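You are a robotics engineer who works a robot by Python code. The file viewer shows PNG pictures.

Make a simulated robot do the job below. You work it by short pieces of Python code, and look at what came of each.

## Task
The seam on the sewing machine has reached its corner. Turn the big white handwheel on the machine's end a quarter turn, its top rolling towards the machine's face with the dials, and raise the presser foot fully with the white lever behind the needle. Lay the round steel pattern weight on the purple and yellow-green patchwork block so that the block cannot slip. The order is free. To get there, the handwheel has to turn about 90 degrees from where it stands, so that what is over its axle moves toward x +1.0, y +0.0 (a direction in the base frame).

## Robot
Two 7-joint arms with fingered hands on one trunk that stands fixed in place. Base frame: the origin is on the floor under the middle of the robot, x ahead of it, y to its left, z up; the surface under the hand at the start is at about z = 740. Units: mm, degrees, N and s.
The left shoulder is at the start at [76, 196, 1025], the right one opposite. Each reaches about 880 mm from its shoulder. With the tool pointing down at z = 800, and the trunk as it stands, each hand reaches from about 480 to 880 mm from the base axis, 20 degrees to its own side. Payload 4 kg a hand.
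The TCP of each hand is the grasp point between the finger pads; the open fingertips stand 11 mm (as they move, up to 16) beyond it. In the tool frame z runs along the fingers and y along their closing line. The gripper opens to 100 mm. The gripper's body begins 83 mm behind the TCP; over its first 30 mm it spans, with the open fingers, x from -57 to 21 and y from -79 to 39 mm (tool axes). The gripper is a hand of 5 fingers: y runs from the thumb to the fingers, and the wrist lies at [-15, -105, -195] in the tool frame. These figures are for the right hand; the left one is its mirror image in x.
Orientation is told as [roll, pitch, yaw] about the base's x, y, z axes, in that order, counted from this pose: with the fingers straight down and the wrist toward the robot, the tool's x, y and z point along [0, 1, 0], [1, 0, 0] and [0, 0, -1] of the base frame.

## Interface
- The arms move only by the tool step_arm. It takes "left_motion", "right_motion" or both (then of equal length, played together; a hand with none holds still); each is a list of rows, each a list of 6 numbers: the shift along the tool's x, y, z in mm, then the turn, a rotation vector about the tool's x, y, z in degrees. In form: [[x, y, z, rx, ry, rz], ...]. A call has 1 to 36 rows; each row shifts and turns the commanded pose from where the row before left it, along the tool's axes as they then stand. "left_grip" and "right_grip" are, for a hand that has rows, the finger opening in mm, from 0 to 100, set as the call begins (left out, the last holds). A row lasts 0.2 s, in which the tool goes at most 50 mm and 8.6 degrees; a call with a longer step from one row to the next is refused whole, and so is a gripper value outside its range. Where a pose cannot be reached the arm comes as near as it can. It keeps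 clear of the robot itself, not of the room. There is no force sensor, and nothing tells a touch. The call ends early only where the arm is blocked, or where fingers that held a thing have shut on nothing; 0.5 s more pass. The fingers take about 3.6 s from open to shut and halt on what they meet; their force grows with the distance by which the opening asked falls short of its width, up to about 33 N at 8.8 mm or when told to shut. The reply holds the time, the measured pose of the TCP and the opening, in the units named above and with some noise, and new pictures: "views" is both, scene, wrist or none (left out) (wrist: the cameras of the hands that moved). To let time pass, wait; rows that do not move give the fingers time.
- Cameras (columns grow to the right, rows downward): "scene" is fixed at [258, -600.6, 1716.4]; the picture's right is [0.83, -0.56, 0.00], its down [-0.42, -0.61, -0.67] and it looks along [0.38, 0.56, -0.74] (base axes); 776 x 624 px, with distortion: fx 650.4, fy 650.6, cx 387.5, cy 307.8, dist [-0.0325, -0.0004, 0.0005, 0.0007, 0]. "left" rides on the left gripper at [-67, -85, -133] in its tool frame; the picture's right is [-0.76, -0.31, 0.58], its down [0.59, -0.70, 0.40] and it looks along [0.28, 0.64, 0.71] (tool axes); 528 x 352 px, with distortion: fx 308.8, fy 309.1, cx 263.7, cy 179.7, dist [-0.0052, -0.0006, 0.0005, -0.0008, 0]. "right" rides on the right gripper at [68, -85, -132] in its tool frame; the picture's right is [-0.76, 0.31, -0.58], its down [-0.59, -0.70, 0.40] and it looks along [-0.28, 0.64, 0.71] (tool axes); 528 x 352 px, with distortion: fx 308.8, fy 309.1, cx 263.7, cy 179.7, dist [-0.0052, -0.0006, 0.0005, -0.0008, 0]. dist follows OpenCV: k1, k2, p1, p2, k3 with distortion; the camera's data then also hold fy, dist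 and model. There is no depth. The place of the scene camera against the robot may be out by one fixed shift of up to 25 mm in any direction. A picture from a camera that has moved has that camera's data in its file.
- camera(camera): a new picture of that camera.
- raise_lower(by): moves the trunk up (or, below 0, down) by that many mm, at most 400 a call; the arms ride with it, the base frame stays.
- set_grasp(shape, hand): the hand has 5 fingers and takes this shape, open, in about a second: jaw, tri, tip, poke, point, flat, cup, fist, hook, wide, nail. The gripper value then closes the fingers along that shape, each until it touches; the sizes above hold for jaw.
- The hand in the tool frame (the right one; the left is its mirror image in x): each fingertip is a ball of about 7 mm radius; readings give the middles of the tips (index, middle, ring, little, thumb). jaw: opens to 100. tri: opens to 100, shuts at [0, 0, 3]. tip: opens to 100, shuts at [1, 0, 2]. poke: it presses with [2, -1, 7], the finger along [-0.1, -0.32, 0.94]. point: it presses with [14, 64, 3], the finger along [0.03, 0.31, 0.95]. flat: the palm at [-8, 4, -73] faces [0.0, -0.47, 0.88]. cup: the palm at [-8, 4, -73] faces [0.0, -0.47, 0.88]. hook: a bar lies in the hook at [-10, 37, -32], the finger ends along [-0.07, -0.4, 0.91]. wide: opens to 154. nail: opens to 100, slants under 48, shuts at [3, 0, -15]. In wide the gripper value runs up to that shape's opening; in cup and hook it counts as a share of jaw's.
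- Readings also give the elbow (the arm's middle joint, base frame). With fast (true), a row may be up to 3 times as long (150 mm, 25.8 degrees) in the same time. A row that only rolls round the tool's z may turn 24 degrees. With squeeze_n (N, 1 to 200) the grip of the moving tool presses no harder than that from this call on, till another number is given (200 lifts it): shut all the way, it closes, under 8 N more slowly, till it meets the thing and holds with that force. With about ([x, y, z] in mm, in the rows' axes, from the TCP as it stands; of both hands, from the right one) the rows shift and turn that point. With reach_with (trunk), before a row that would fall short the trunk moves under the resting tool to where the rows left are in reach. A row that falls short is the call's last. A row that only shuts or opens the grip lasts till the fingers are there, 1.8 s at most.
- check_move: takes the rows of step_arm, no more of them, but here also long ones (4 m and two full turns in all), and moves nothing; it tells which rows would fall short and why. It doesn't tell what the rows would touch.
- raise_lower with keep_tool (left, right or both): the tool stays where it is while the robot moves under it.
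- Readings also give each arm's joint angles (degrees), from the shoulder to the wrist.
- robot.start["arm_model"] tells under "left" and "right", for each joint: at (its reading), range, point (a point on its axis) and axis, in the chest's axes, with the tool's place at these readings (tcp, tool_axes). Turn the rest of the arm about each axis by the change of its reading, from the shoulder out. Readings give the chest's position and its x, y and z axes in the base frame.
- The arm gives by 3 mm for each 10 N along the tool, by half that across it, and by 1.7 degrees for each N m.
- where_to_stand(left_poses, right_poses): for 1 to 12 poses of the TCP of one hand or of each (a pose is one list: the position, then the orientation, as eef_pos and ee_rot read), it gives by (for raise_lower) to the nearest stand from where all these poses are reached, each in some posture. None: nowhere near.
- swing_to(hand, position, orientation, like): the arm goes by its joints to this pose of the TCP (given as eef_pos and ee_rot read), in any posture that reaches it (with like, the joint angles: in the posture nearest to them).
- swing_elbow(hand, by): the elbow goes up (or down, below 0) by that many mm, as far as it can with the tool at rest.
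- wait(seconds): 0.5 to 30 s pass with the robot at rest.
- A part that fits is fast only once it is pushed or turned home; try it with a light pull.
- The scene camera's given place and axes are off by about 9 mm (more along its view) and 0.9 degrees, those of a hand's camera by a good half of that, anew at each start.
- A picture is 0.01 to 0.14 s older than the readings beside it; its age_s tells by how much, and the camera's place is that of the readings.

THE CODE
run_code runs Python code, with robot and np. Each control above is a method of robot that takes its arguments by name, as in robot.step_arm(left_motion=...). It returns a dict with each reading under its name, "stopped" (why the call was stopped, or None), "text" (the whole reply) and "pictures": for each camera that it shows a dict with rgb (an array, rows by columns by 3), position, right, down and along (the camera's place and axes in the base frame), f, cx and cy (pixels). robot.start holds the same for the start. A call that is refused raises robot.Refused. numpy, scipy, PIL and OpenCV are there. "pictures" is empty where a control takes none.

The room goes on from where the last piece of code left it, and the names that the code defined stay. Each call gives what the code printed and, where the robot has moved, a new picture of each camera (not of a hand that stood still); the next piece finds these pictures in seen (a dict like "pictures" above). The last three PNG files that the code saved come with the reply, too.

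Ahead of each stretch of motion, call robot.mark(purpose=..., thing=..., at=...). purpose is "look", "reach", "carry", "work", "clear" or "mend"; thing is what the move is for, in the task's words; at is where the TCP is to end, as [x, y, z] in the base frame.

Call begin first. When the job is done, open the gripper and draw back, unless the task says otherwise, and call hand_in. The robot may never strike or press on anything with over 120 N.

Request:
begin()

```text
The code runs in /workdir/runs/start0.
time: 0.0
left_eef_pos: [568.5, 177.9, 1090.4]
left_ee_rot: [-0.1, 0.0, 0.2]
left_finger_gap: 99.6
left_shape: jaw
left_fingertips: [[-6.4, 55.1, -0.4], [11.4, 57.1, 4.3], [27.5, 57.6, -0.1], [43.1, 53.5, -21.0], [-0.6, -57.9, 2.8]]
left_joint angles: [102.8, 37.1, -44.3, 101.0, 64.8, -115.2, 47.0]
left_elbow: [362.9, 386.6, 1058.2]
right_eef_pos: [492.3, -250.8, 1155.6]
right_ee_rot: [0.0, -0.1, 0.1]
right_finger_gap: 99.9
right_shape: jaw
right_fingertips: [[6.1, 55.5, -0.4], [-11.4, 56.8, 3.8], [-28.2, 56.6, -0.2], [-42.6, 52.8, -21.2], [0.0, -57.9, 3.2]]
right_joint angles: [118.5, 52.2, -51.1, 103.9, 83.4, -115.2, 46.1]
right_elbow: [289.5, -454.1, 1110.0]
trunk travel left (down, up): [-225.0, 522.0]
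chest position: [56.8, 0.6, 1028.1]
chest axes: [[0.9819, 0.0005, -0.1895], [-0.0005, 1.0, 0.0], [0.1895, 0.0001, 0.9819]]
at 0 s; pictures: scene, right, left
```

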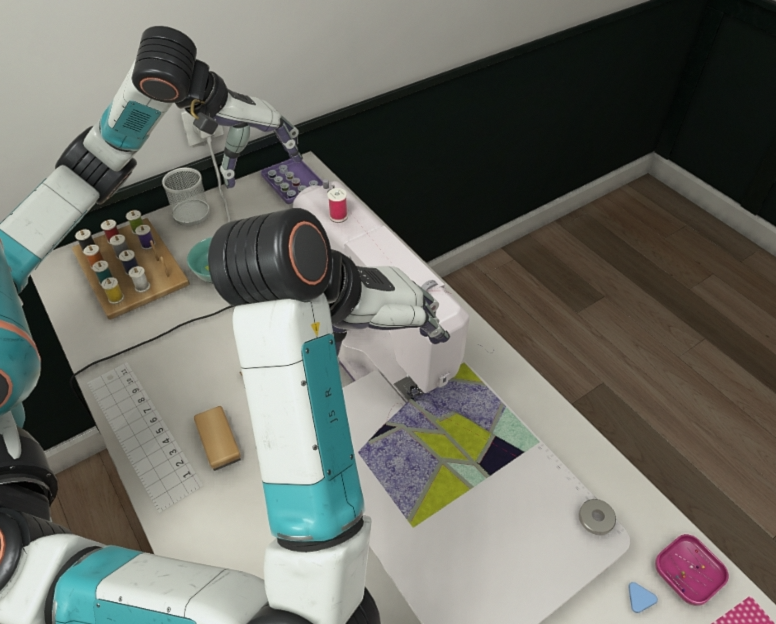

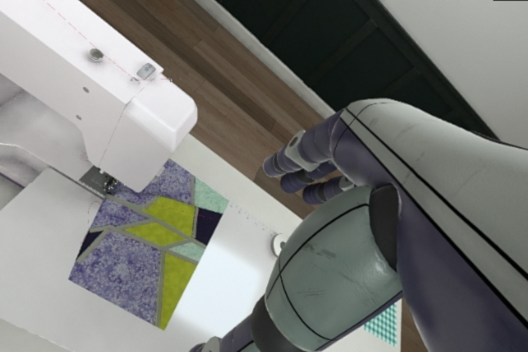

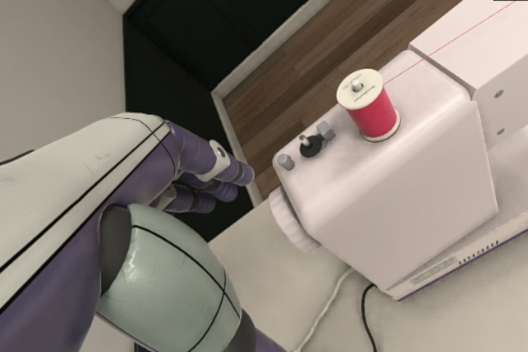

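```python
import cv2, json
from PIL import Image
S=robot.start
print(S.keys())
for k,v in S['pictures'].items():
    print(k,{a:(b if a!='rgb' else b.shape) for a,b in v.items()})
print(S['arm_model'])
def save(img,name,box=None,s=3):
    if box is not None:
        x0,y0,x1,y1=box; img=img[y0:y1,x0:x1]
    img=cv2.resize(img,None,fx=s,fy=s,interpolation=cv2.INTER_CUBIC)
    Image.fromarray(img).save(name)
P0=S['pictures']
save(P0['scene']['rgb'],'a.png',(280,150,660,560),3)
save(P0['right']['rgb'],'b.png',(0,0,330,352),3)
save(P0['left']['rgb'],'c.png',(200,0,528,352),3)
```

```text
dict_keys(['stopped', 'text', 'time', 'left_eef_pos', 'left_ee_rot', 'left_finger_gap', 'left_shape', 'left_fingertips', 'left_joint angles', 'left_elbow', 'right_eef_pos', 'right_ee_rot', 'right_finger_gap', 'right_shape', 'right_fingertips', 'right_joint angles', 'right_elbow', 'trunk travel left (down, up)', 'chest position', 'chest axes', 'pictures', 'arm_model'])
scene {'position': array([ 258. , -600.6, 1716.4]), 'right': array([ 0.8277, -0.5611,  0.    ]), 'down': array([-0.4153, -0.6126, -0.6725]), 'along': array([ 0.3773,  0.5566, -0.7401]), 'f': 650.4, 'cx': 387.5, 'cy': 307.8, 'fy': 650.6, 'dist': array([-0.0325, -0.0004,  0.0005,  0.0007,  0.    ]), 'model': 'radial', 'age_s': 0.062, 'rgb': (624, 776, 3)}
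right {'position': array([ 405.7, -182.4, 1286.9]), 'right': array([ 0.3068, -0.7564,  0.5777]), 'down': array([-0.7028, -0.5893, -0.3984]), 'along': array([ 0.6418, -0.2839, -0.7124]), 'f': 308.8, 'cx': 263.7, 'cy': 179.7, 'fy': 309.1, 'dist': array([-0.0052, -0.0006,  0.0005, -0.0008,  0.    ]), 'model': 'radial', 'age_s': 0.024, 'rgb': (352, 528, 3)}
left {'position': array([ 485. ,  111. , 1225.3]), 'right': array([-0.3052, -0.7575, -0.5772]), 'down': array([-0.7044,  0.5875, -0.3983]), 'along': array([ 0.6408,  0.2851, -0.7128]), 'f': 308.8, 'cx': 263.7, 'cy': 179.7, 'fy': 309.1, 'dist': array([-0.0052, -0.0006,  0.0005, -0.0008,  0.    ]), 'model': 'radial', 'age_s': 0.043, 'rgb': (352, 528, 3)}
{'left': {'at': [102.82, 37.09, -44.3, 100.97, 64.84, -115.17, 46.99], 'range': [[-66.0, 170.0], [-23.0, 147.0], [-147.0, 147.0], [2.0, 144.0], [-164.0, 164.0], [-115.0, 115.0], [-172.0, 172.0]], 'point': [[19.5, 125.2, 0.2], [19.5, 196.2, 0.2], [99.5, 258.3, 18.5], [294.0, 386.2, 85.2], [328.7, 333.9, 170.4], [350.0, 191.4, 330.5], [390.8, 191.4, 293.7]], 'axis': [[0.0, -1.0, 0.0], [-0.2224, 0.0, 0.975], [-0.7778, -0.603, -0.1774], [0.5761, -0.571, -0.5849], [-0.0988, 0.6617, -0.7432], [-0.4895, -0.6826, -0.5426], [-0.7421, -0.0006, 0.6703]], 'slides': [False, False, False, False, False, False, False], 'tcp': [490.2, 176.5, 159.0], 'tool_axes': [[-0.0009, 1.0, 0.0], [0.9819, 0.0008, 0.1893], [0.1893, 0.0001, -0.9819]]}, 'right': {'at': [118.53, 52.23, -51.12, 103.85, 83.4, -115.17, 46.08], 'range': [[-66.0, 170.0], [-23.0, 147.0], [-147.0, 147.0], [2.0, 144.0], [-164.0, 164.0], [-115.0, 115.0], [-172.0, 172.0]], 'point': [[19.5, -125.2, 0.2], [19.5, -196.2, 0.2], [74.9, -277.6, 30.4], [211.4, -452.9, 126.4], [239.7, -406.7, 217.4], [262.2, -266.2, 379.1], [303.0, -266.2, 342.2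]], 'axis': [[0.0, -1.0, 0.0], [0.478, 0.0, -0.8784], [0.538, -0.7905, 0.2928], [-0.8079, -0.3844, 0.4467], [0.1047, 0.6523, 0.7507], [0.4832, -0.6931, 0.5348], [0.7422, 0.0003, -0.6702]], 'slides': [False, False, False, False, False, False, False], 'tcp': [402.4, -251.1, 207.6], 'tool_axes': [[-0.0008, 1.0, -0.0004], [0.9819, 0.0008, 0.1894], [0.1894, -0.0002, -0.9819]]}}
at 0 s; pictures: a.png, b.png, c.png
```

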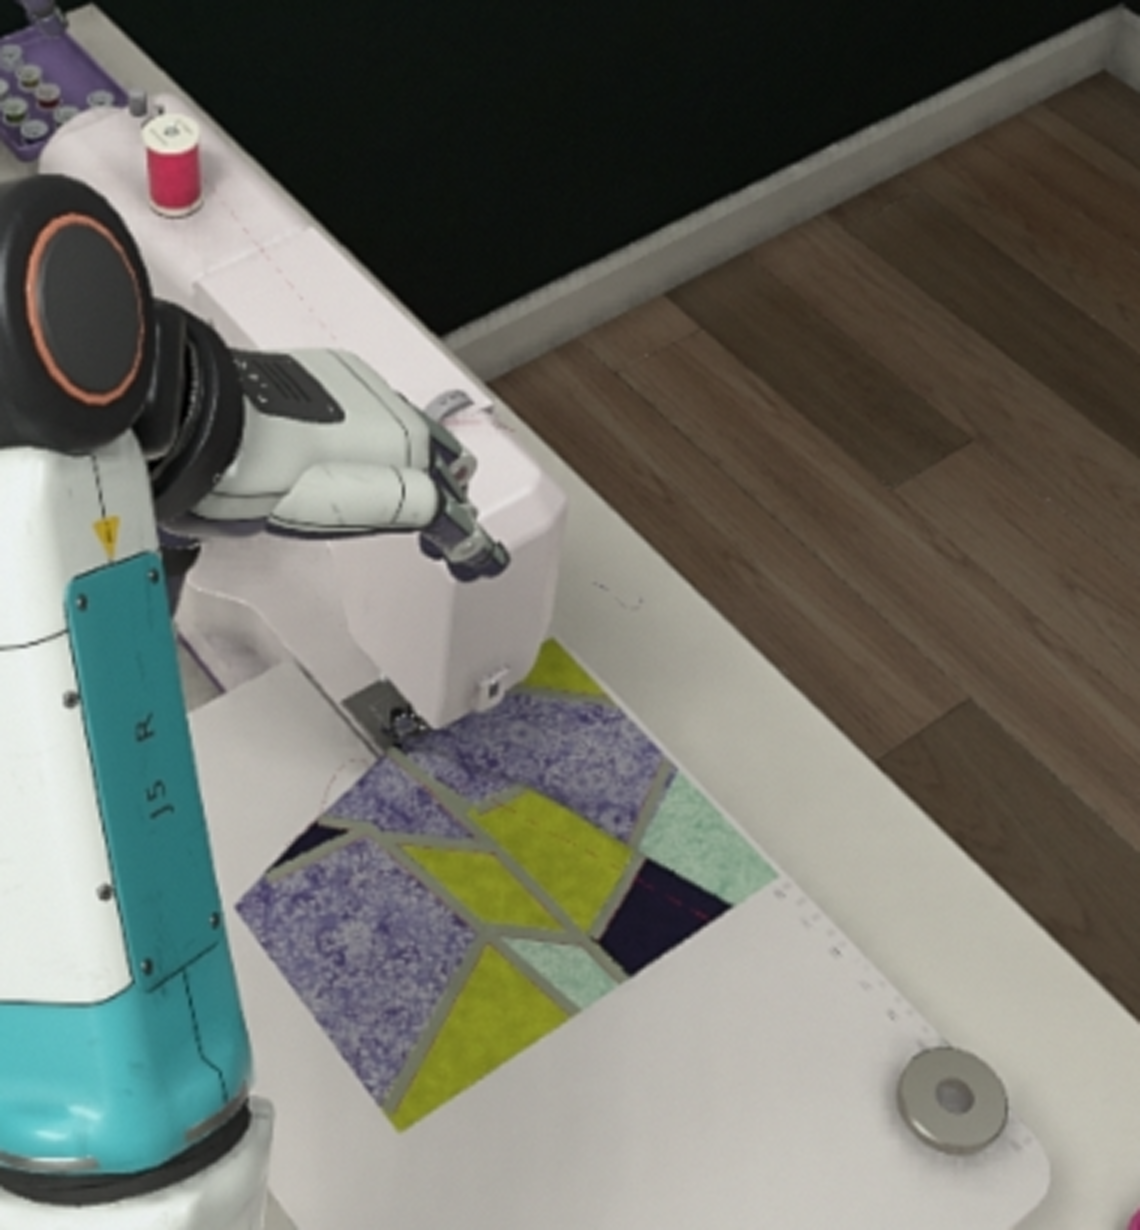

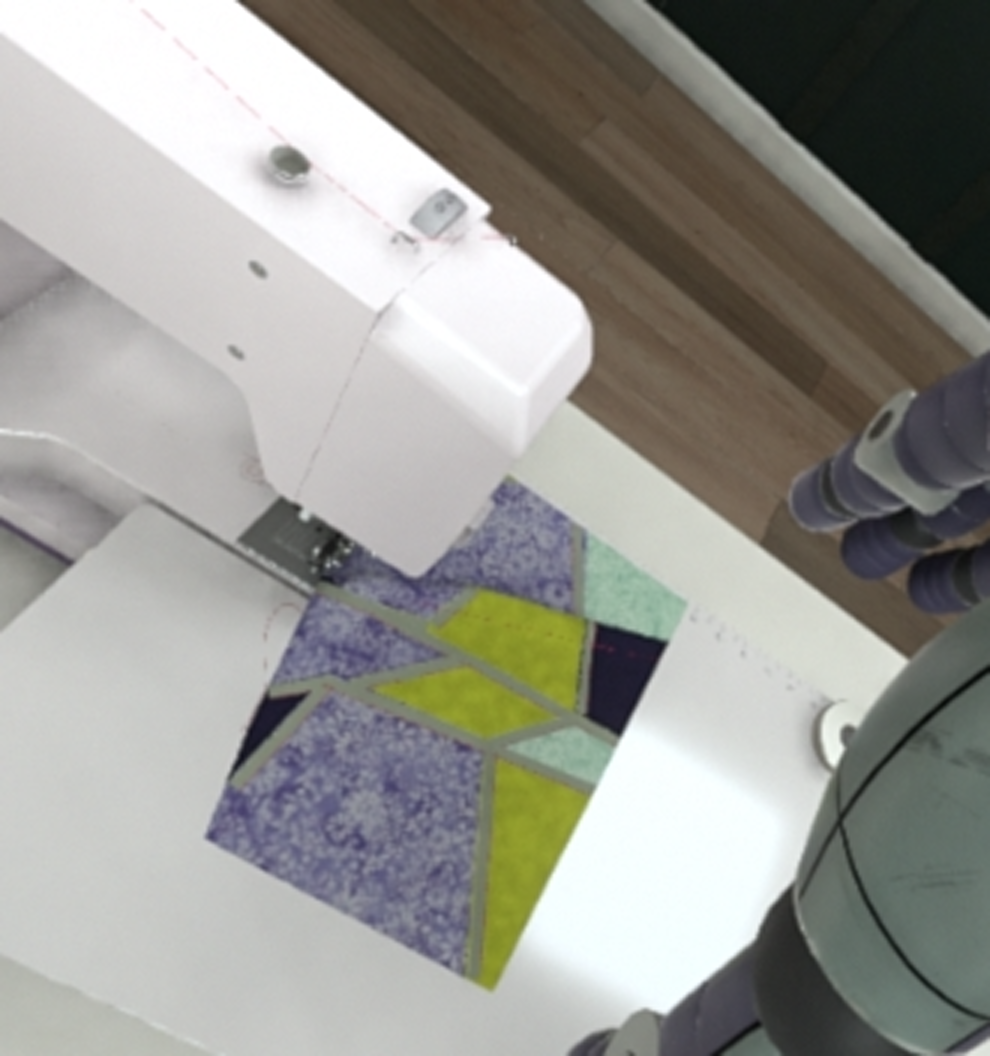

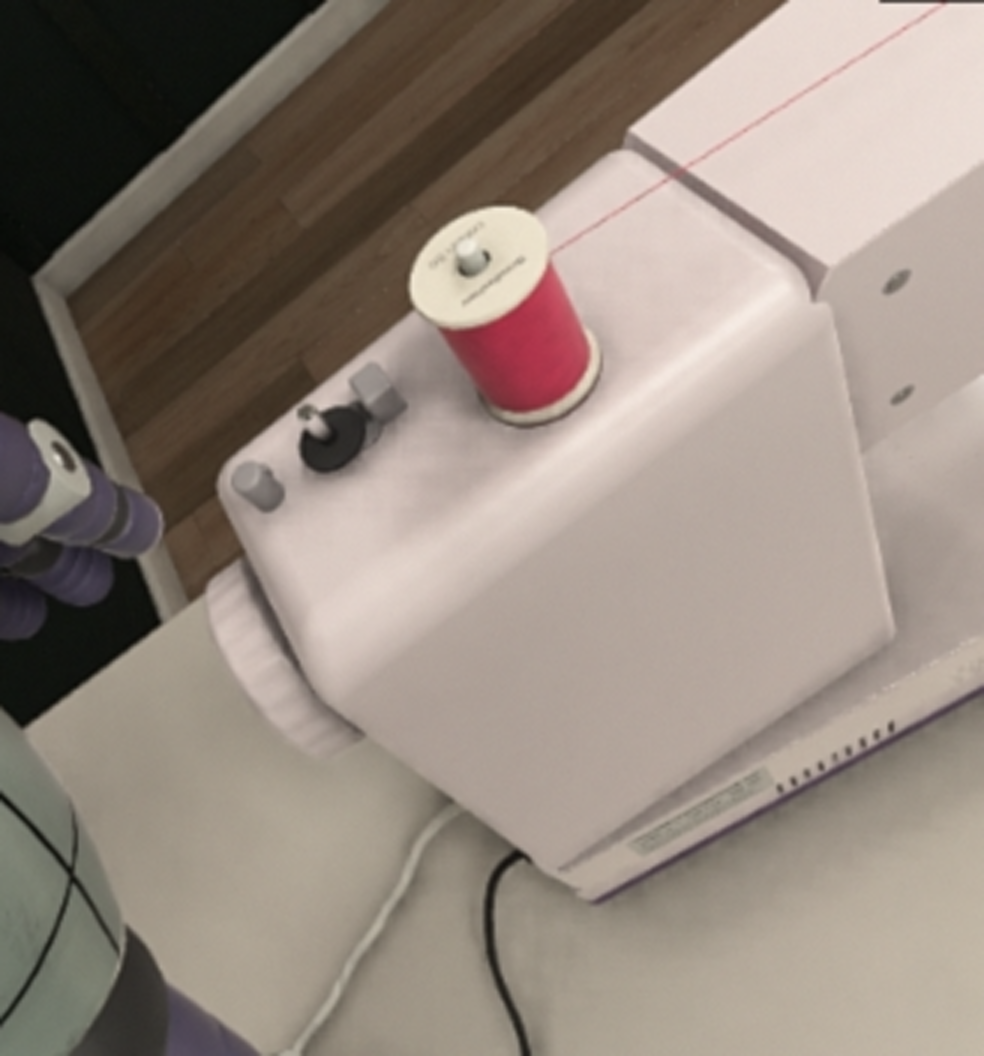

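```python
from scipy.spatial.transform import Rotation as Rot
from scipy.optimize import least_squares
np.set_printoptions(precision=1,suppress=True,linewidth=160)
def KM(c): return np.array([[c['f'],0,c['cx']],[0,c.get('fy',c['f']),c['cy']],[0,0,1.]])
def RM(c): return np.array([c['right'],c['down'],c['along']],float)
def ray(c,uv):
    n=cv2.undistortPoints(np.array([[uv]],float),KM(c),np.array(c['dist'],float))[0,0]
    d=RM(c).T@np.array([n[0],n[1],1.]); return np.array(c['position'],float),d/np.linalg.norm(d)
def proj(c,P):
    P=np.atleast_2d(np.array(P,float)); q=(P-np.array(c['position']))@RM(c).T
    uv,_=cv2.projectPoints(q,np.zeros(3),np.zeros(3),KM(c),np.array(c['dist'],float)); return uv[:,0]
def onplane(c,uv,val,ax=2):
    o,d=ray(c,uv); return o+d*(val-o[ax])/d[ax]
def tri(*obs):
    A=np.zeros((3,3));b=np.zeros(3);L=[]
    for c,uv in obs:
        o,d=ray(c,uv);M=np.eye(3)-np.outer(d,d);A+=M;b+=M@o;L.append((o,M))
    p=np.linalg.solve(A,b); return p,[round(float(np.linalg.norm(M@(p-o))),1) for o,M in L]
def px(u,v,x0=0,y0=0,s=3): return ((u+.5)/s-.5+x0,(v+.5)/s-.5+y0)
sc,r0,l0=P0['scene'],P0['right'],P0['left']
A=lambda u,v:px(u,v,280,150);B=lambda u,v:px(u,v);C=lambda u,v:px(u,v,200,0)
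for n,a,b in [('bottom',(399,1132),(493,991)),('left',(236,907),(206,836)),('right',(779,875),(686,601)),('top',(553,638),(510,476)),('weight',(954,1096),(853,737)),('ytri',(487,946),(495,757)),('dark',(645,858),(596,625)),('headcorner',(432,728),(418,577)),('plate',(342,703),(238,541)),('extcorner',(290,660),(143,503)),('headtop',(520,510),(523,393)),('armtop',(494,408),(490,209))]:
    print(n,*tri((sc,A(*a)),(r0,B(*b))))
for n,a,b in [('spool',(172,128),(468,247)),('winderstop',(138,95),(250,475)),('armfront',(312,227),(628,133)),('armback',(196,283),(830,268))]:
    print(n,*tri((sc,A(*a)),(l0,C(*b))))
print(onplane(l0,C(595,903),740),onplane(l0,C(980,690),740))
save(r0['rgb'],'a.png',(60,140,150,210),10)
save(sc['rgb'],'b.png',(380,350,470,420),10)
save(sc['rgb'],'c.png',(560,485,640,555),10)
```

```text
bottom [ 489.7 -310.6  861.7] [5.8, 5.8]
left [ 486.  -181.   880.3] [5.0, 5.0]
right [ 723.5 -309.9  850.7] [11.6, 11.6]
top [ 664.4 -184.1  944.6] [17.8, 17.8]
weight [ 707.6 -443.1  858.1] [10.2, 10.2]
ytri [ 577.  -259.8  861.8] [8.1, 8.1]
dark [ 668.  -268.4  863.2] [11.3, 11.3]
headcorner [ 596.9 -182.1  933.2] [9.8, 9.8]
plate [ 588.5 -117.9  887.6] [9.3, 9.3]
extcorner [577.3 -85.5 896.9] [9.7, 9.7]
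headtop [ 648.4 -166.4 1024.5] [23.6, 23.6]
armtop [ 679.1 -118.  1043. ] [14.2, 14.2]
spool [ 628.4   91.3 1100.7] [11.8, 11.8]
winderstop [ 645.5  158.3 1071.2] [12.8, 12.8]
armfront [ 676.4   38.2 1050.1] [12.2, 12.2]
armback [ 606.3   37.9 1052.4] [8.9, 8.9]
[585.3 191.1 740. ] [586.3   8.7 740. ]
at 0 s; pictures: a.png, b.png, c.png
```

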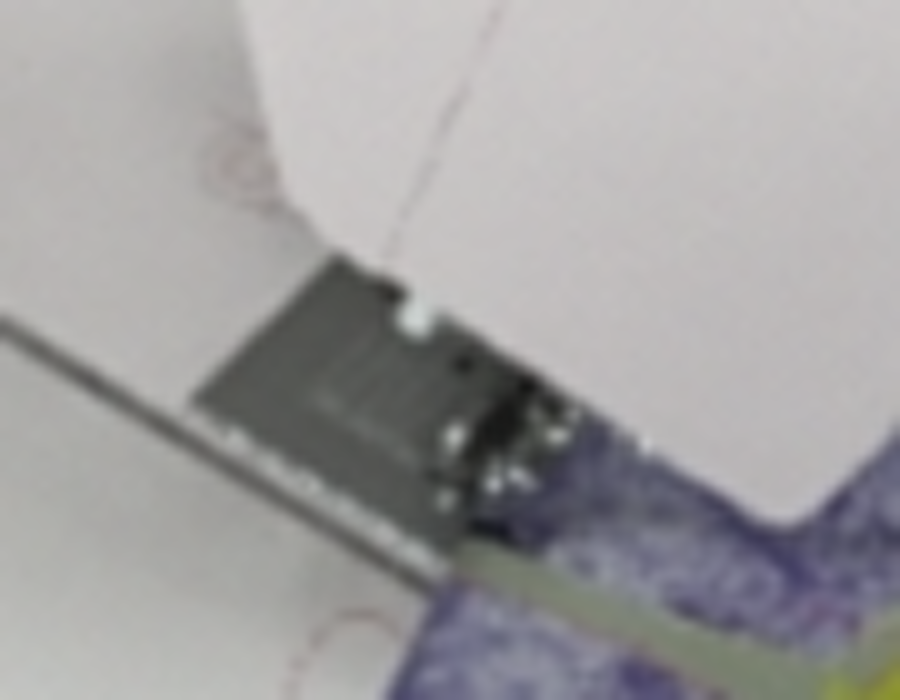

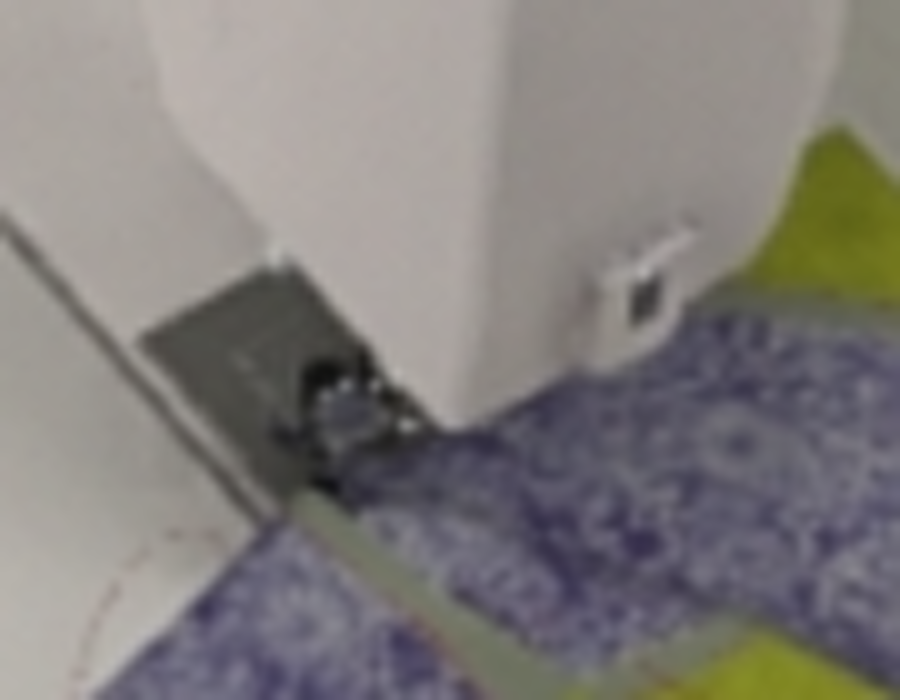

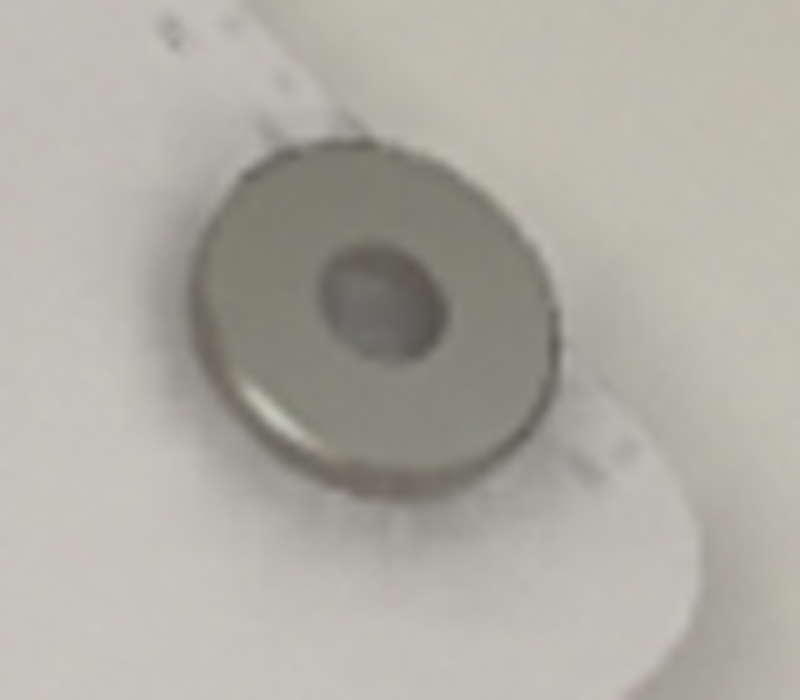

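```python
R0=np.array([[0,1,0],[1,0,0],[0,0,-1.]]).T
def Rtool(rpy): return Rot.from_euler('xyz',rpy,degrees=True).as_matrix()@R0
def rpy_of(R): return Rot.from_matrix(R@R0.T).as_euler('xyz',degrees=True)
def pose(st,h): return np.array(st[h+'_eef_pos'],float),Rtool(st[h+'_ee_rot'])
def tips(st,h):
    p,R=pose(st,h); return p+np.array(st[h+'_fingertips'])@R.T
def show(c,name,box=None,s=3,pts=(),lines=(),gain=None,grid=None):
    img=c['rgb']; x0,y0,x1,y1=box if box else (0,0,img.shape[1],img.shape[0])
    im=img[y0:y1,x0:x1].astype(float)
    if gain: im=(im-gain[0])*255/(gain[1]-gain[0])
    im=cv2.resize(im,None,fx=s,fy=s,interpolation=cv2.INTER_CUBIC).clip(0,255).astype(np.uint8).copy()
    f=lambda uv:(int(round((uv[0]-x0+.5)*s-.5)),int(round((uv[1]-y0+.5)*s-.5)))
    cols=[(255,0,0),(0,200,0),(0,80,255),(255,160,0),(255,0,255),(0,220,220)]
    if len(pts):
        for i,uv in enumerate(proj(c,pts)): cv2.circle(im,f(uv),3,cols[i%6],-1)
    for i,L in enumerate(lines):
        cv2.polylines(im,[np.array([f(uv) for uv in proj(c,L)])],False,cols[i%6],1,cv2.LINE_AA)
    Image.fromarray(im).save(name)
show(sc,'a.png',(170,70,330,210),6,tips(S,'left'))
show(sc,'b.png',(330,240,480,370),6,tips(S,'right'))
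show(r0,'c.png',(150,100,400,352),4,tips(S,'right'))
print(tips(S,'left'),tips(S,'right'))
```

```text
[[ 623.6  171.7 1090.8]
 [ 625.6  189.5 1086.1]
 [ 626.   205.6 1090.5]
 [ 621.8  221.2 1111.3]
 [ 510.6  177.1 1087.6]] [[ 547.8 -244.6 1156.1]
 [ 549.1 -262.1 1151.9]
 [ 548.9 -278.9 1155.9]
 [ 545.1 -293.3 1176.9]
 [ 434.4 -250.9 1152.3]]
at 0 s; pictures: a.png, b.png, c.png
```

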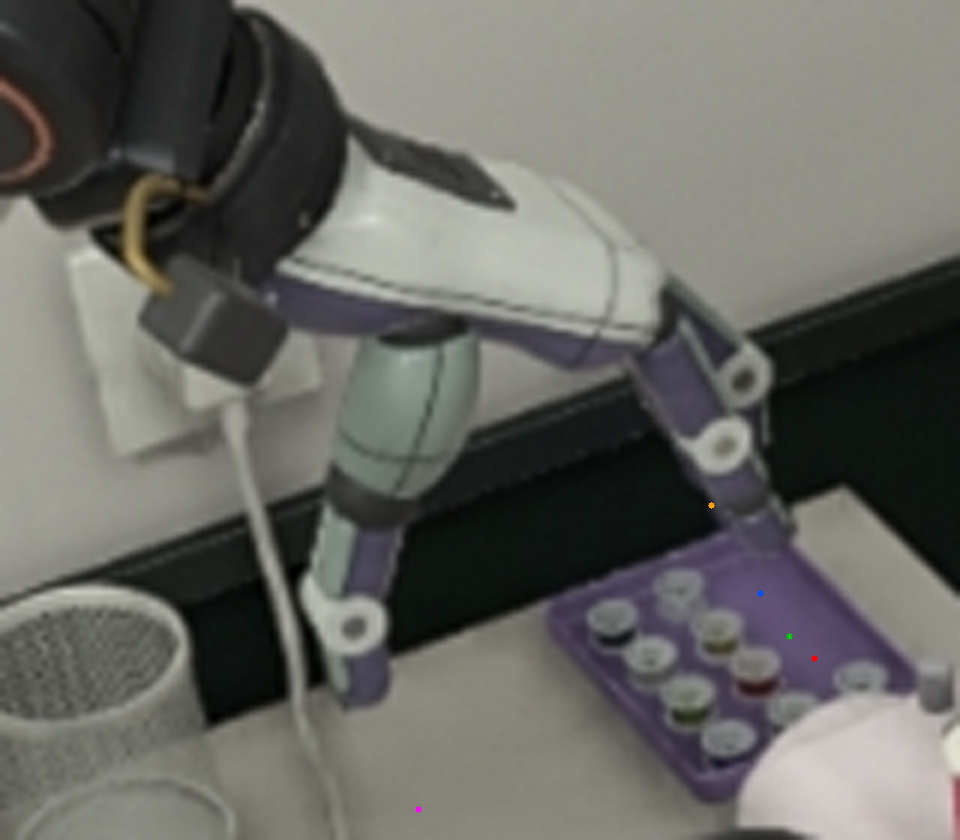

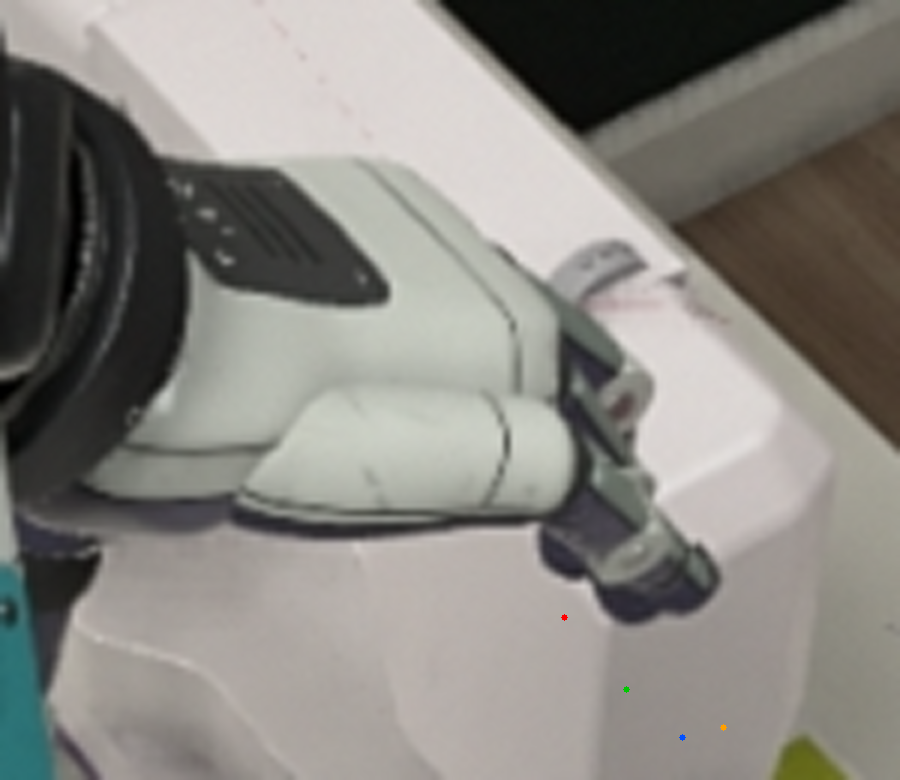

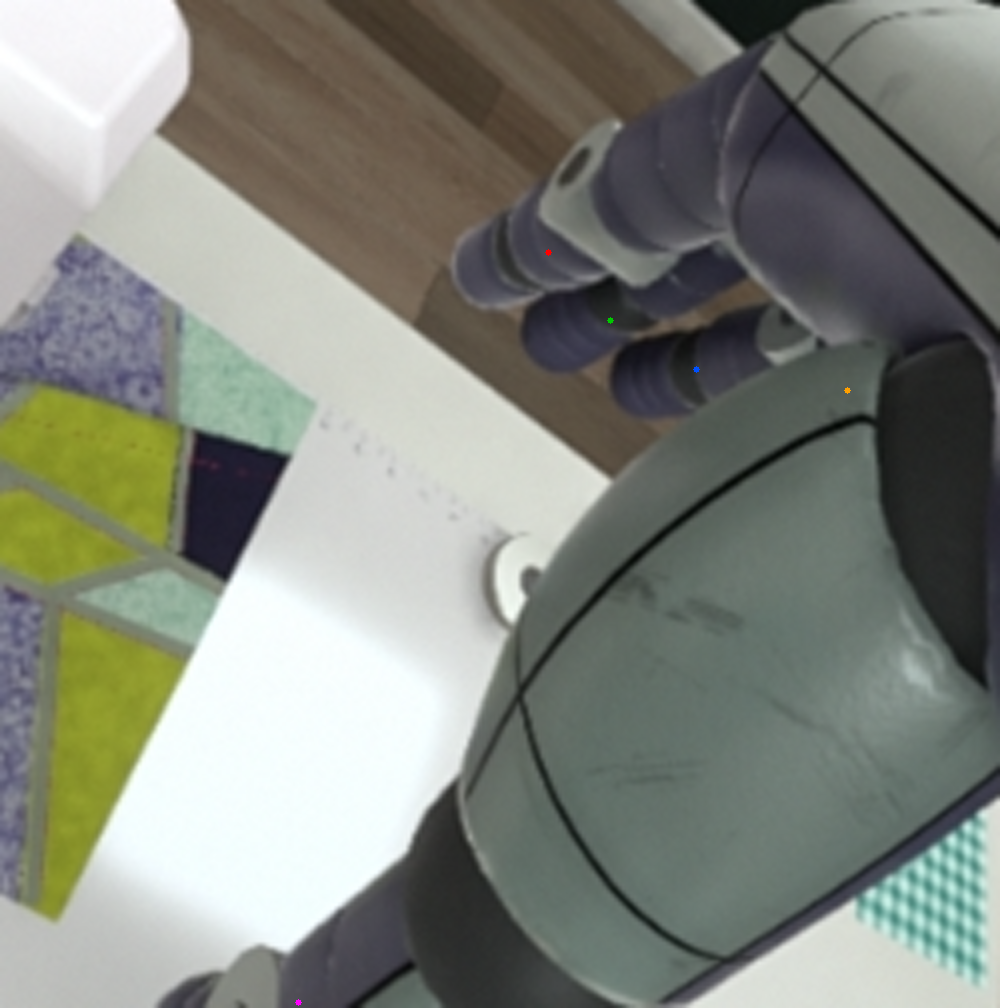

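```python
show(l0,'a.png',(100,100,350,352),4,tips(S,'left'))
show(sc,'b.png',(0,130,360,520),3)
show(sc,'c.png',(400,380,776,624),3)
```

```text
at 0 s; pictures: a.png, b.png, c.png
```

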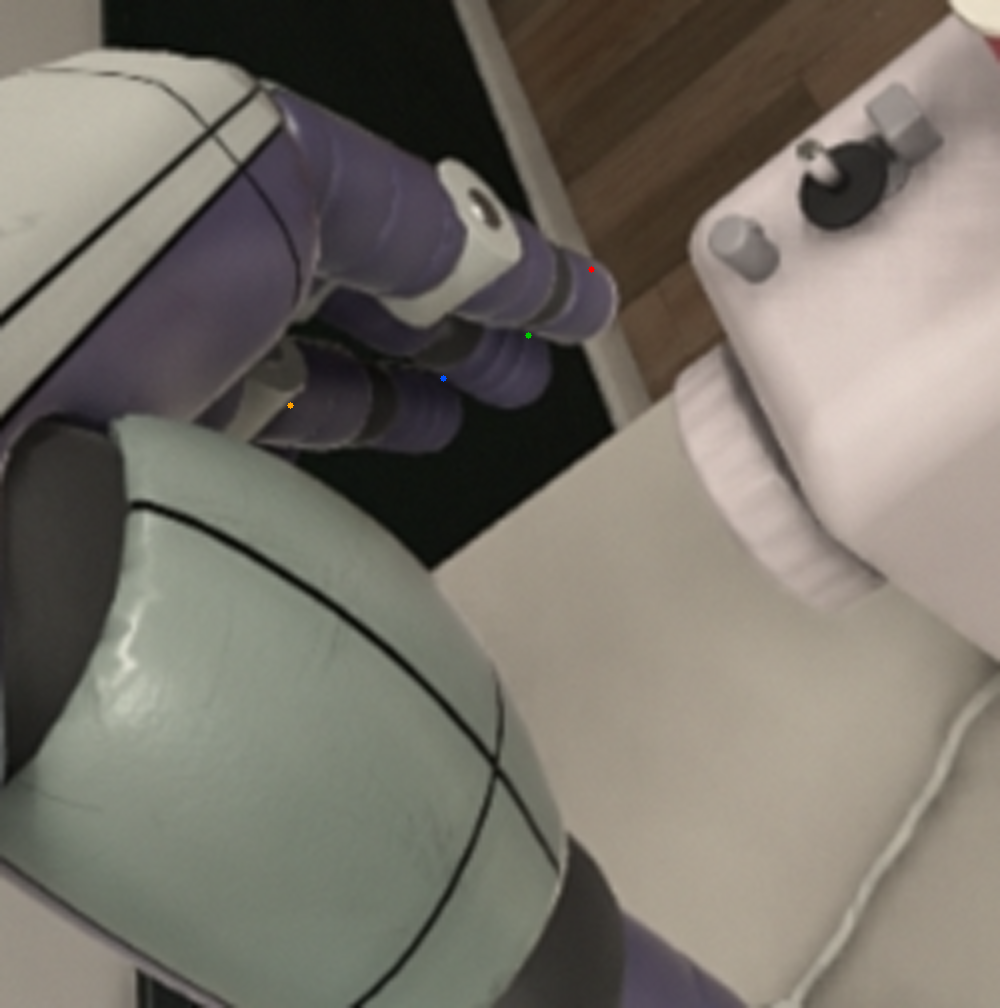

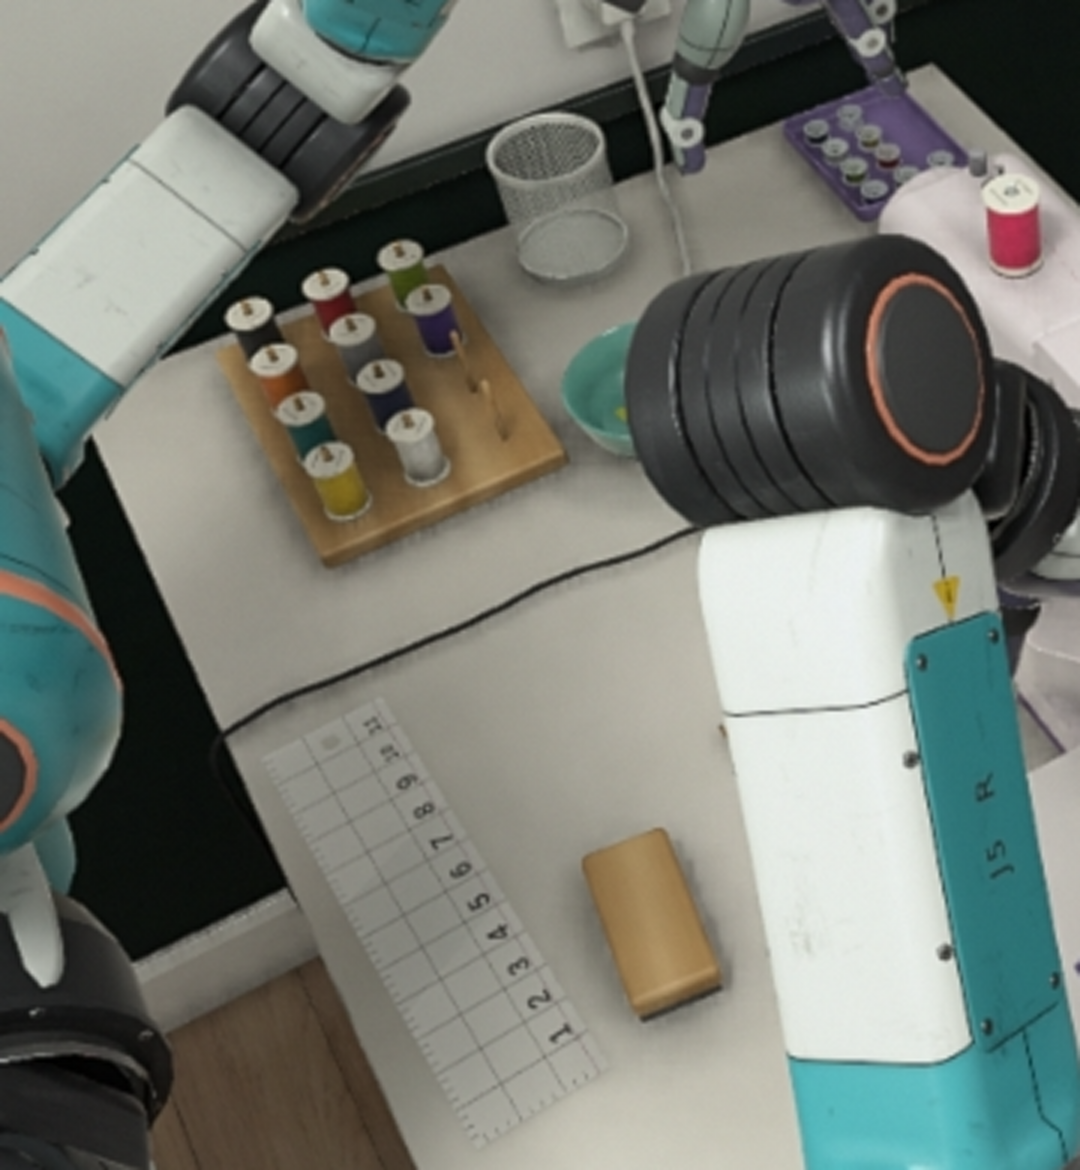

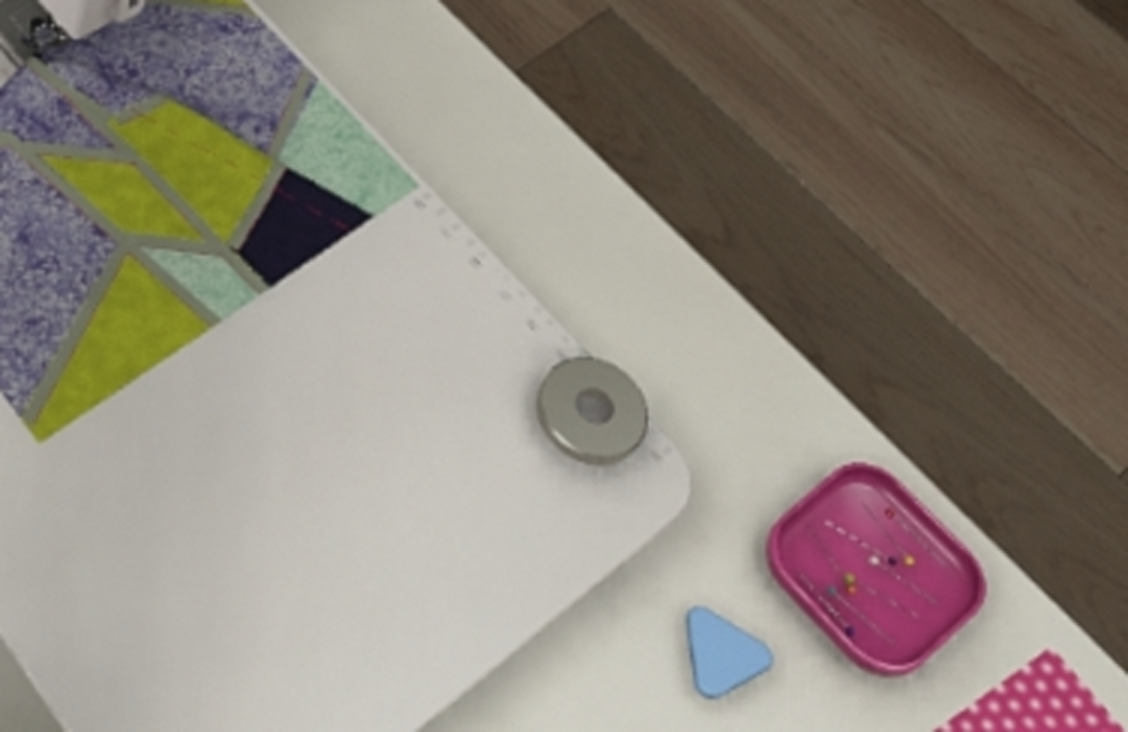

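```python
views={'s0':('scene',sc),'r0':('right',r0),'l0':('left',l0)}
ERR={k:np.zeros(6) for k in ['scene','right','left']}
def fix(c,e):
    R=RM(c); R=Rot.from_matrix(R).as_matrix(); c2=dict(c)
    c2['position']=np.array(c['position'])+R.T@e[:3]
    R2=Rot.from_rotvec(np.radians(e[3:])).as_matrix().T@R
    c2['right'],c2['down'],c2['along']=R2; return c2
def V(n): return fix(views[n][1],ERR[views[n][0]])
known=[] # view, xyz, uv, sigma px
tr,tl=tips(S,'right'),tips(S,'left')
for i,uv in enumerate([(494,266),(562,331),(650,377)]): known.append(('r0',tr[i],px(*uv,150,100,4),1.5))
for i,uv in enumerate([(577,302),(510,368),(423,413)]): known.append(('l0',tl[i],px(*uv,100,100,4),1.5))
known+= [('s0',tl[4],px(362,682,170,70,6),1),('s0',tl[0],px(762,527,170,70,6),1),('s0',tr[2],px(632,592,330,240,6),2),('s0',tr[3],px(685,582,330,240,6),2)]
obs={}
for n,a,b in [('p_bottom',(399,1132),(493,991)),('p_left',(236,907),(206,836)),('p_right',(779,875),(686,601)),('weight',(954,1096),(853,737)),('p_ytri',(487,946),(495,757)),('p_dark',(645,858),(596,625)),('p_dark2',(597,940),(587,717)),('p_dark3',(628,975),(620,738)),('p_dark4',(733,905),(666,641)),('p_y2',(400,846),(372,688)),('headcorner',(432,728),(418,577)),('p_plate',(342,703),(238,541)),('armtop',(494,408),(490,209))]:
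    obs[n]=[('s0',A(*a)),('r0',B(*b))]
for n,a,b in [('spool',(172,128),(468,247)),('winderstop',(138,95),(250,475)),('armfront',(312,227),(628,133)),('armback',(196,283),(830,268))]:
    obs[n]=[('s0',A(*a)),('l0',C(*b))]
PT={}
def bundle(verbose=True):
    names=list(obs); cams=list(ERR)
    for n in names:
        if n not in PT: PT[n]=tri(*[(V(v),uv) for v,uv in obs[n]])[0]
    x0=np.concatenate([np.concatenate([ERR[k] for k in cams]),np.concatenate([PT[n] for n in names]),[820.]])
    def res(x,lab=None):
        E={k:x[6*i:6*i+6] for i,k in enumerate(cams)}
        W={v:fix(c,E[k]) for v,(k,c) in views.items()}
        r=[]
        for k in cams: r+=list(E[k]/(np.array([14,14,16,.7,.7,.7]) if k=='scene' else np.array([3.5,3.5,4.5,.4,.4,.4])))
        for v,P,uv,s in known:
            d=(proj(W[v],P)[0]-uv); r+=list(d/s)
            if lab is not None: lab.append(('known',v,d))
        for i,n in enumerate(names):
            P=x[18+3*i:21+3*i]
            for v,uv in obs[n]:
                d=proj(W[v],P)[0]-uv; r+=list(d/0.8)
                if lab is not None: lab.append((n,v,d))
            if n.startswith('p_'): r.append((P[2]-x[-1])/1.)
            if n.startswith('t_'): r.append((P[2]-740)/3.)
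            if n.startswith('f_'): r.append((P[2])/3.)
        return np.array(r)
    o=least_squares(res,x0,loss='soft_l1',f_scale=2)
    for i,k in enumerate(cams): ERR[k]=o.x[6*i:6*i+6]
    for i,n in enumerate(names): PT[n]=o.x[18+3*i:21+3*i]
    if verbose:
        cov=np.linalg.pinv(o.jac.T@o.jac); sd=np.sqrt(np.diag(cov))
        lab=[];res(o.x,lab)
        print({k:np.round(v,2).tolist() for k,v in ERR.items()},'plane',o.x[-1],sd[-1],'cost',o.cost)
        for i,n in enumerate(names): print(n,PT[n],sd[18+3*i:21+3*i])
        print([(a,b,d) for a,b,d in lab if np.linalg.norm(d)>1.5])
bundle()
```

```text
{'scene': [4.03, 15.8, 10.52, -0.82, 0.4, 0.07], 'right': [7.38, -1.9, 3.08, -0.08, 0.3, -0.09], 'left': [2.32, -4.67, 1.7, 0.23, 0.1, -0.03]} plane 829.1184684726 7.713269893389571 cost 11.014196900410854
p_bottom [ 496.6 -327.9  829.2] [2.4 2.5 7.7]
p_left [ 497.4 -187.9  829. ] [2.3 1.9 7.8]
p_right [ 733.6 -327.1  828.9] [5.6 2.9 7.8]
weight [ 714.3 -462.5  841.5] [5.5 4.5 8.2]
p_ytri [ 588.2 -274.7  828.8] [3.4 2.1 7.7]
p_dark [ 683.2 -283.3  829.5] [4.8 2.4 7.8]
p_dark2 [ 633.6 -304.8  829.4] [4.  2.5 7.8]
p_dark3 [ 634.1 -327.3  829.3] [4.  2.7 7.7]
p_dark4 [ 702.4 -326.9  828.9] [5.1 2.8 7.8]
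p_y2 [ 585.4 -206.   829.1] [3.3 1.9 7.8]
headcorner [ 613.4 -191.   893.9] [3.5 1.8 6.9]
p_plate [ 611.2 -117.3  829.1] [3.7 2.6 7.8]
armtop [ 688.1 -129.1 1025.3] [3.9 1.9 4.2]
spool [ 641.2   81.1 1075.4] [1.9 1.8 2.1]
winderstop [ 663.3  157.  1037.8] [2.4 1.7 2.7]
armfront [ 687.6   24.3 1026.1] [2.4 2.1 2.7]
armback [ 616.8   23.3 1025.5] [2.  2.1 2.5]
[]
at 0 s; pictures: none, as the robot has not moved
```

```python
def rectify(c,name,val,ar,br,ax=2,s=2,step=50,gain=None):
    # ax=2: rows x (down = smaller), cols y (right = smaller); ax=0: rows z, cols y; ax=1: rows z, cols x (right= larger)
    a=np.arange(ar[1],ar[0],-1/s); b=np.arange(br[1],br[0],-1/s) if ax!=1 else np.arange(br[0],br[1],1/s)
    Aa,Bb=np.meshgrid(a,b,indexing='ij'); Z=np.full(Aa.shape,float(val))
    P={2:np.stack([Aa,Bb,Z],-1),0:np.stack([Z,Bb,Aa],-1),1:np.stack([Bb,Z,Aa],-1)}[ax].reshape(-1,3)
    q=(P-c['position'])@RM(c).T; x=q[:,0]/q[:,2];y=q[:,1]/q[:,2];r2=x*x+y*y;k1,k2,p1,p2,k3=c['dist']
    f=1+k1*r2+k2*r2*r2; u=(x*f+2*p1*x*y+p2*(r2+2*x*x))*c['f']+c['cx']; v=(y*f+p1*(r2+2*y*y)+2*p2*x*y)*c['fy']+c['cy']
    u[(q[:,2]<=0)|(r2>3)]=-10
    im=cv2.remap(c['rgb'],u.reshape(Aa.shape).astype(np.float32),v.reshape(Aa.shape).astype(np.float32),cv2.INTER_CUBIC)
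    if gain: im=((im.astype(float)-gain[0])*255/(gain[1]-gain[0])).clip(0,255).astype(np.uint8)
    ov=im.copy()
    for t in range(int(np.ceil(ar[0]/step))*step,int(ar[1]),step):
        i=int(np.argmin(abs(a-t))); cv2.line(ov,(0,i),(len(b),i),(255,0,0),1); cv2.putText(im,str(t),(2,i-2),0,.45,(255,0,0),1);cv2.putText(ov,str(t),(2,i-2),0,.45,(255,0,0),1)
    for t in range(int(np.ceil(br[0]/step))*step,int(br[1]),step):
        j=int(np.argmin(abs(b-t))); cv2.line(ov,(j,0),(j,len(a)),(255,0,0),1); cv2.putText(im,str(t),(j+2,12),0,.45,(255,0,0),1);cv2.putText(ov,str(t),(j+2,12),0,.45,(255,0,0),1)
    Image.fromarray(cv2.addWeighted(im,.7,ov,.3,0)).save(name)
rectify(V('s0'),'a.png',829,(350,800),(-550,0))
rectify(V('r0'),'b.png',829,(350,800),(-550,0))
rectify(V('s0'),'c.png',841,(660,770),(-520,-410),s=8,step=10)
AM=S['arm_model']
def chest(st): return np.array(st['chest position'],float),np.array(st['chest axes'],float).T
def fk(h,q,st=S,allp=False):
    m=AM[h];R=np.eye(3);t=np.zeros(3);pts=[];axs=[]
    for i in range(7):
        a=np.array(m['axis'][i]);a=a/np.linalg.norm(a);p=np.array(m['point'][i])
        pts.append(R@p+t);axs.append(R@a)
        Ri=Rot.from_rotvec(a*np.radians(q[i]-m['at'][i])).as_matrix()
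        t=R@(p-Ri@p)+t;R=R@Ri
    cp,cR=chest(st)
    P=cp+cR@(R@np.array(m['tcp'])+t);T=cR@R@np.array(m['tool_axes']).T
    if allp: return P,T,np.array([cp+cR@p for p in pts]),np.array([cR@a for a in axs])
    return P,T
def ik(h,P,T,q0,st=S,w=0.02):
    rg=np.array(AM[h]['range']);q0=np.clip(np.array(q0,float),rg[:,0]+.01,rg[:,1]-.01)
    def r(q):
        p,R=fk(h,q,st);return np.concatenate([p-P,Rot.from_matrix(R@T.T).as_rotvec(degrees=True)*4,(q-q0)*w])
    o=least_squares(r,q0,bounds=(rg[:,0],rg[:,1]));return o.x,np.linalg.norm(o.fun[:3]),np.linalg.norm(o.fun[3:6])/4
for h in ['left','right']: print(fk(h,S[h+'_joint angles'],S,True))
```

```text
(array([ 568.1,  177.5, 1091.2]), array([[-0.,  1., -0.],
       [ 1.,  0.,  0.],
       [ 0., -0., -1.]]), array([[  75.9,  125.8, 1024.6],
       [  75.9,  196.8, 1024.6],
       [ 157.9,  259. , 1027.4],
       [ 361.4,  387. , 1055.9],
       [ 411.6,  334.7, 1133. ],
       [ 463. ,  192.2, 1286.1],
       [ 496. ,  192.3, 1242.3]]), array([[ 0. , -1. ,  0. ],
       [-0. , -0. ,  1. ],
       [-0.8, -0.6, -0. ],
       [ 0.5, -0.6, -0.7],
       [-0.2,  0.7, -0.7],
       [-0.6, -0.7, -0.4],
       [-0.6, -0. ,  0.8]]))
(array([ 491.3, -250. , 1155.5]), array([[-0.,  1., -0.],
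       [ 1.,  0., -0.],
       [-0., -0., -1.]]), array([[  76. , -124.6, 1024.6],
       [  76.1, -195.6, 1024.6],
       [ 136.3, -276.9, 1043.7],
       [ 288.7, -452.1, 1112.1],
       [ 333.7, -405.7, 1196.1],
       [ 386.2, -265.1, 1350.5],
       [ 419.2, -265.1, 1306.5]]), array([[ 0. , -1. ,  0. ],
       [ 0.3,  0. , -1. ],
       [ 0.6, -0.8,  0.2],
       [-0.7, -0.4,  0.6],
       [ 0.2,  0.7,  0.7],
       [ 0.6, -0.7,  0.4],
       [ 0.6,  0. , -0.8]]))
at 0 s; pictures: a.png, b.png, c.png
```

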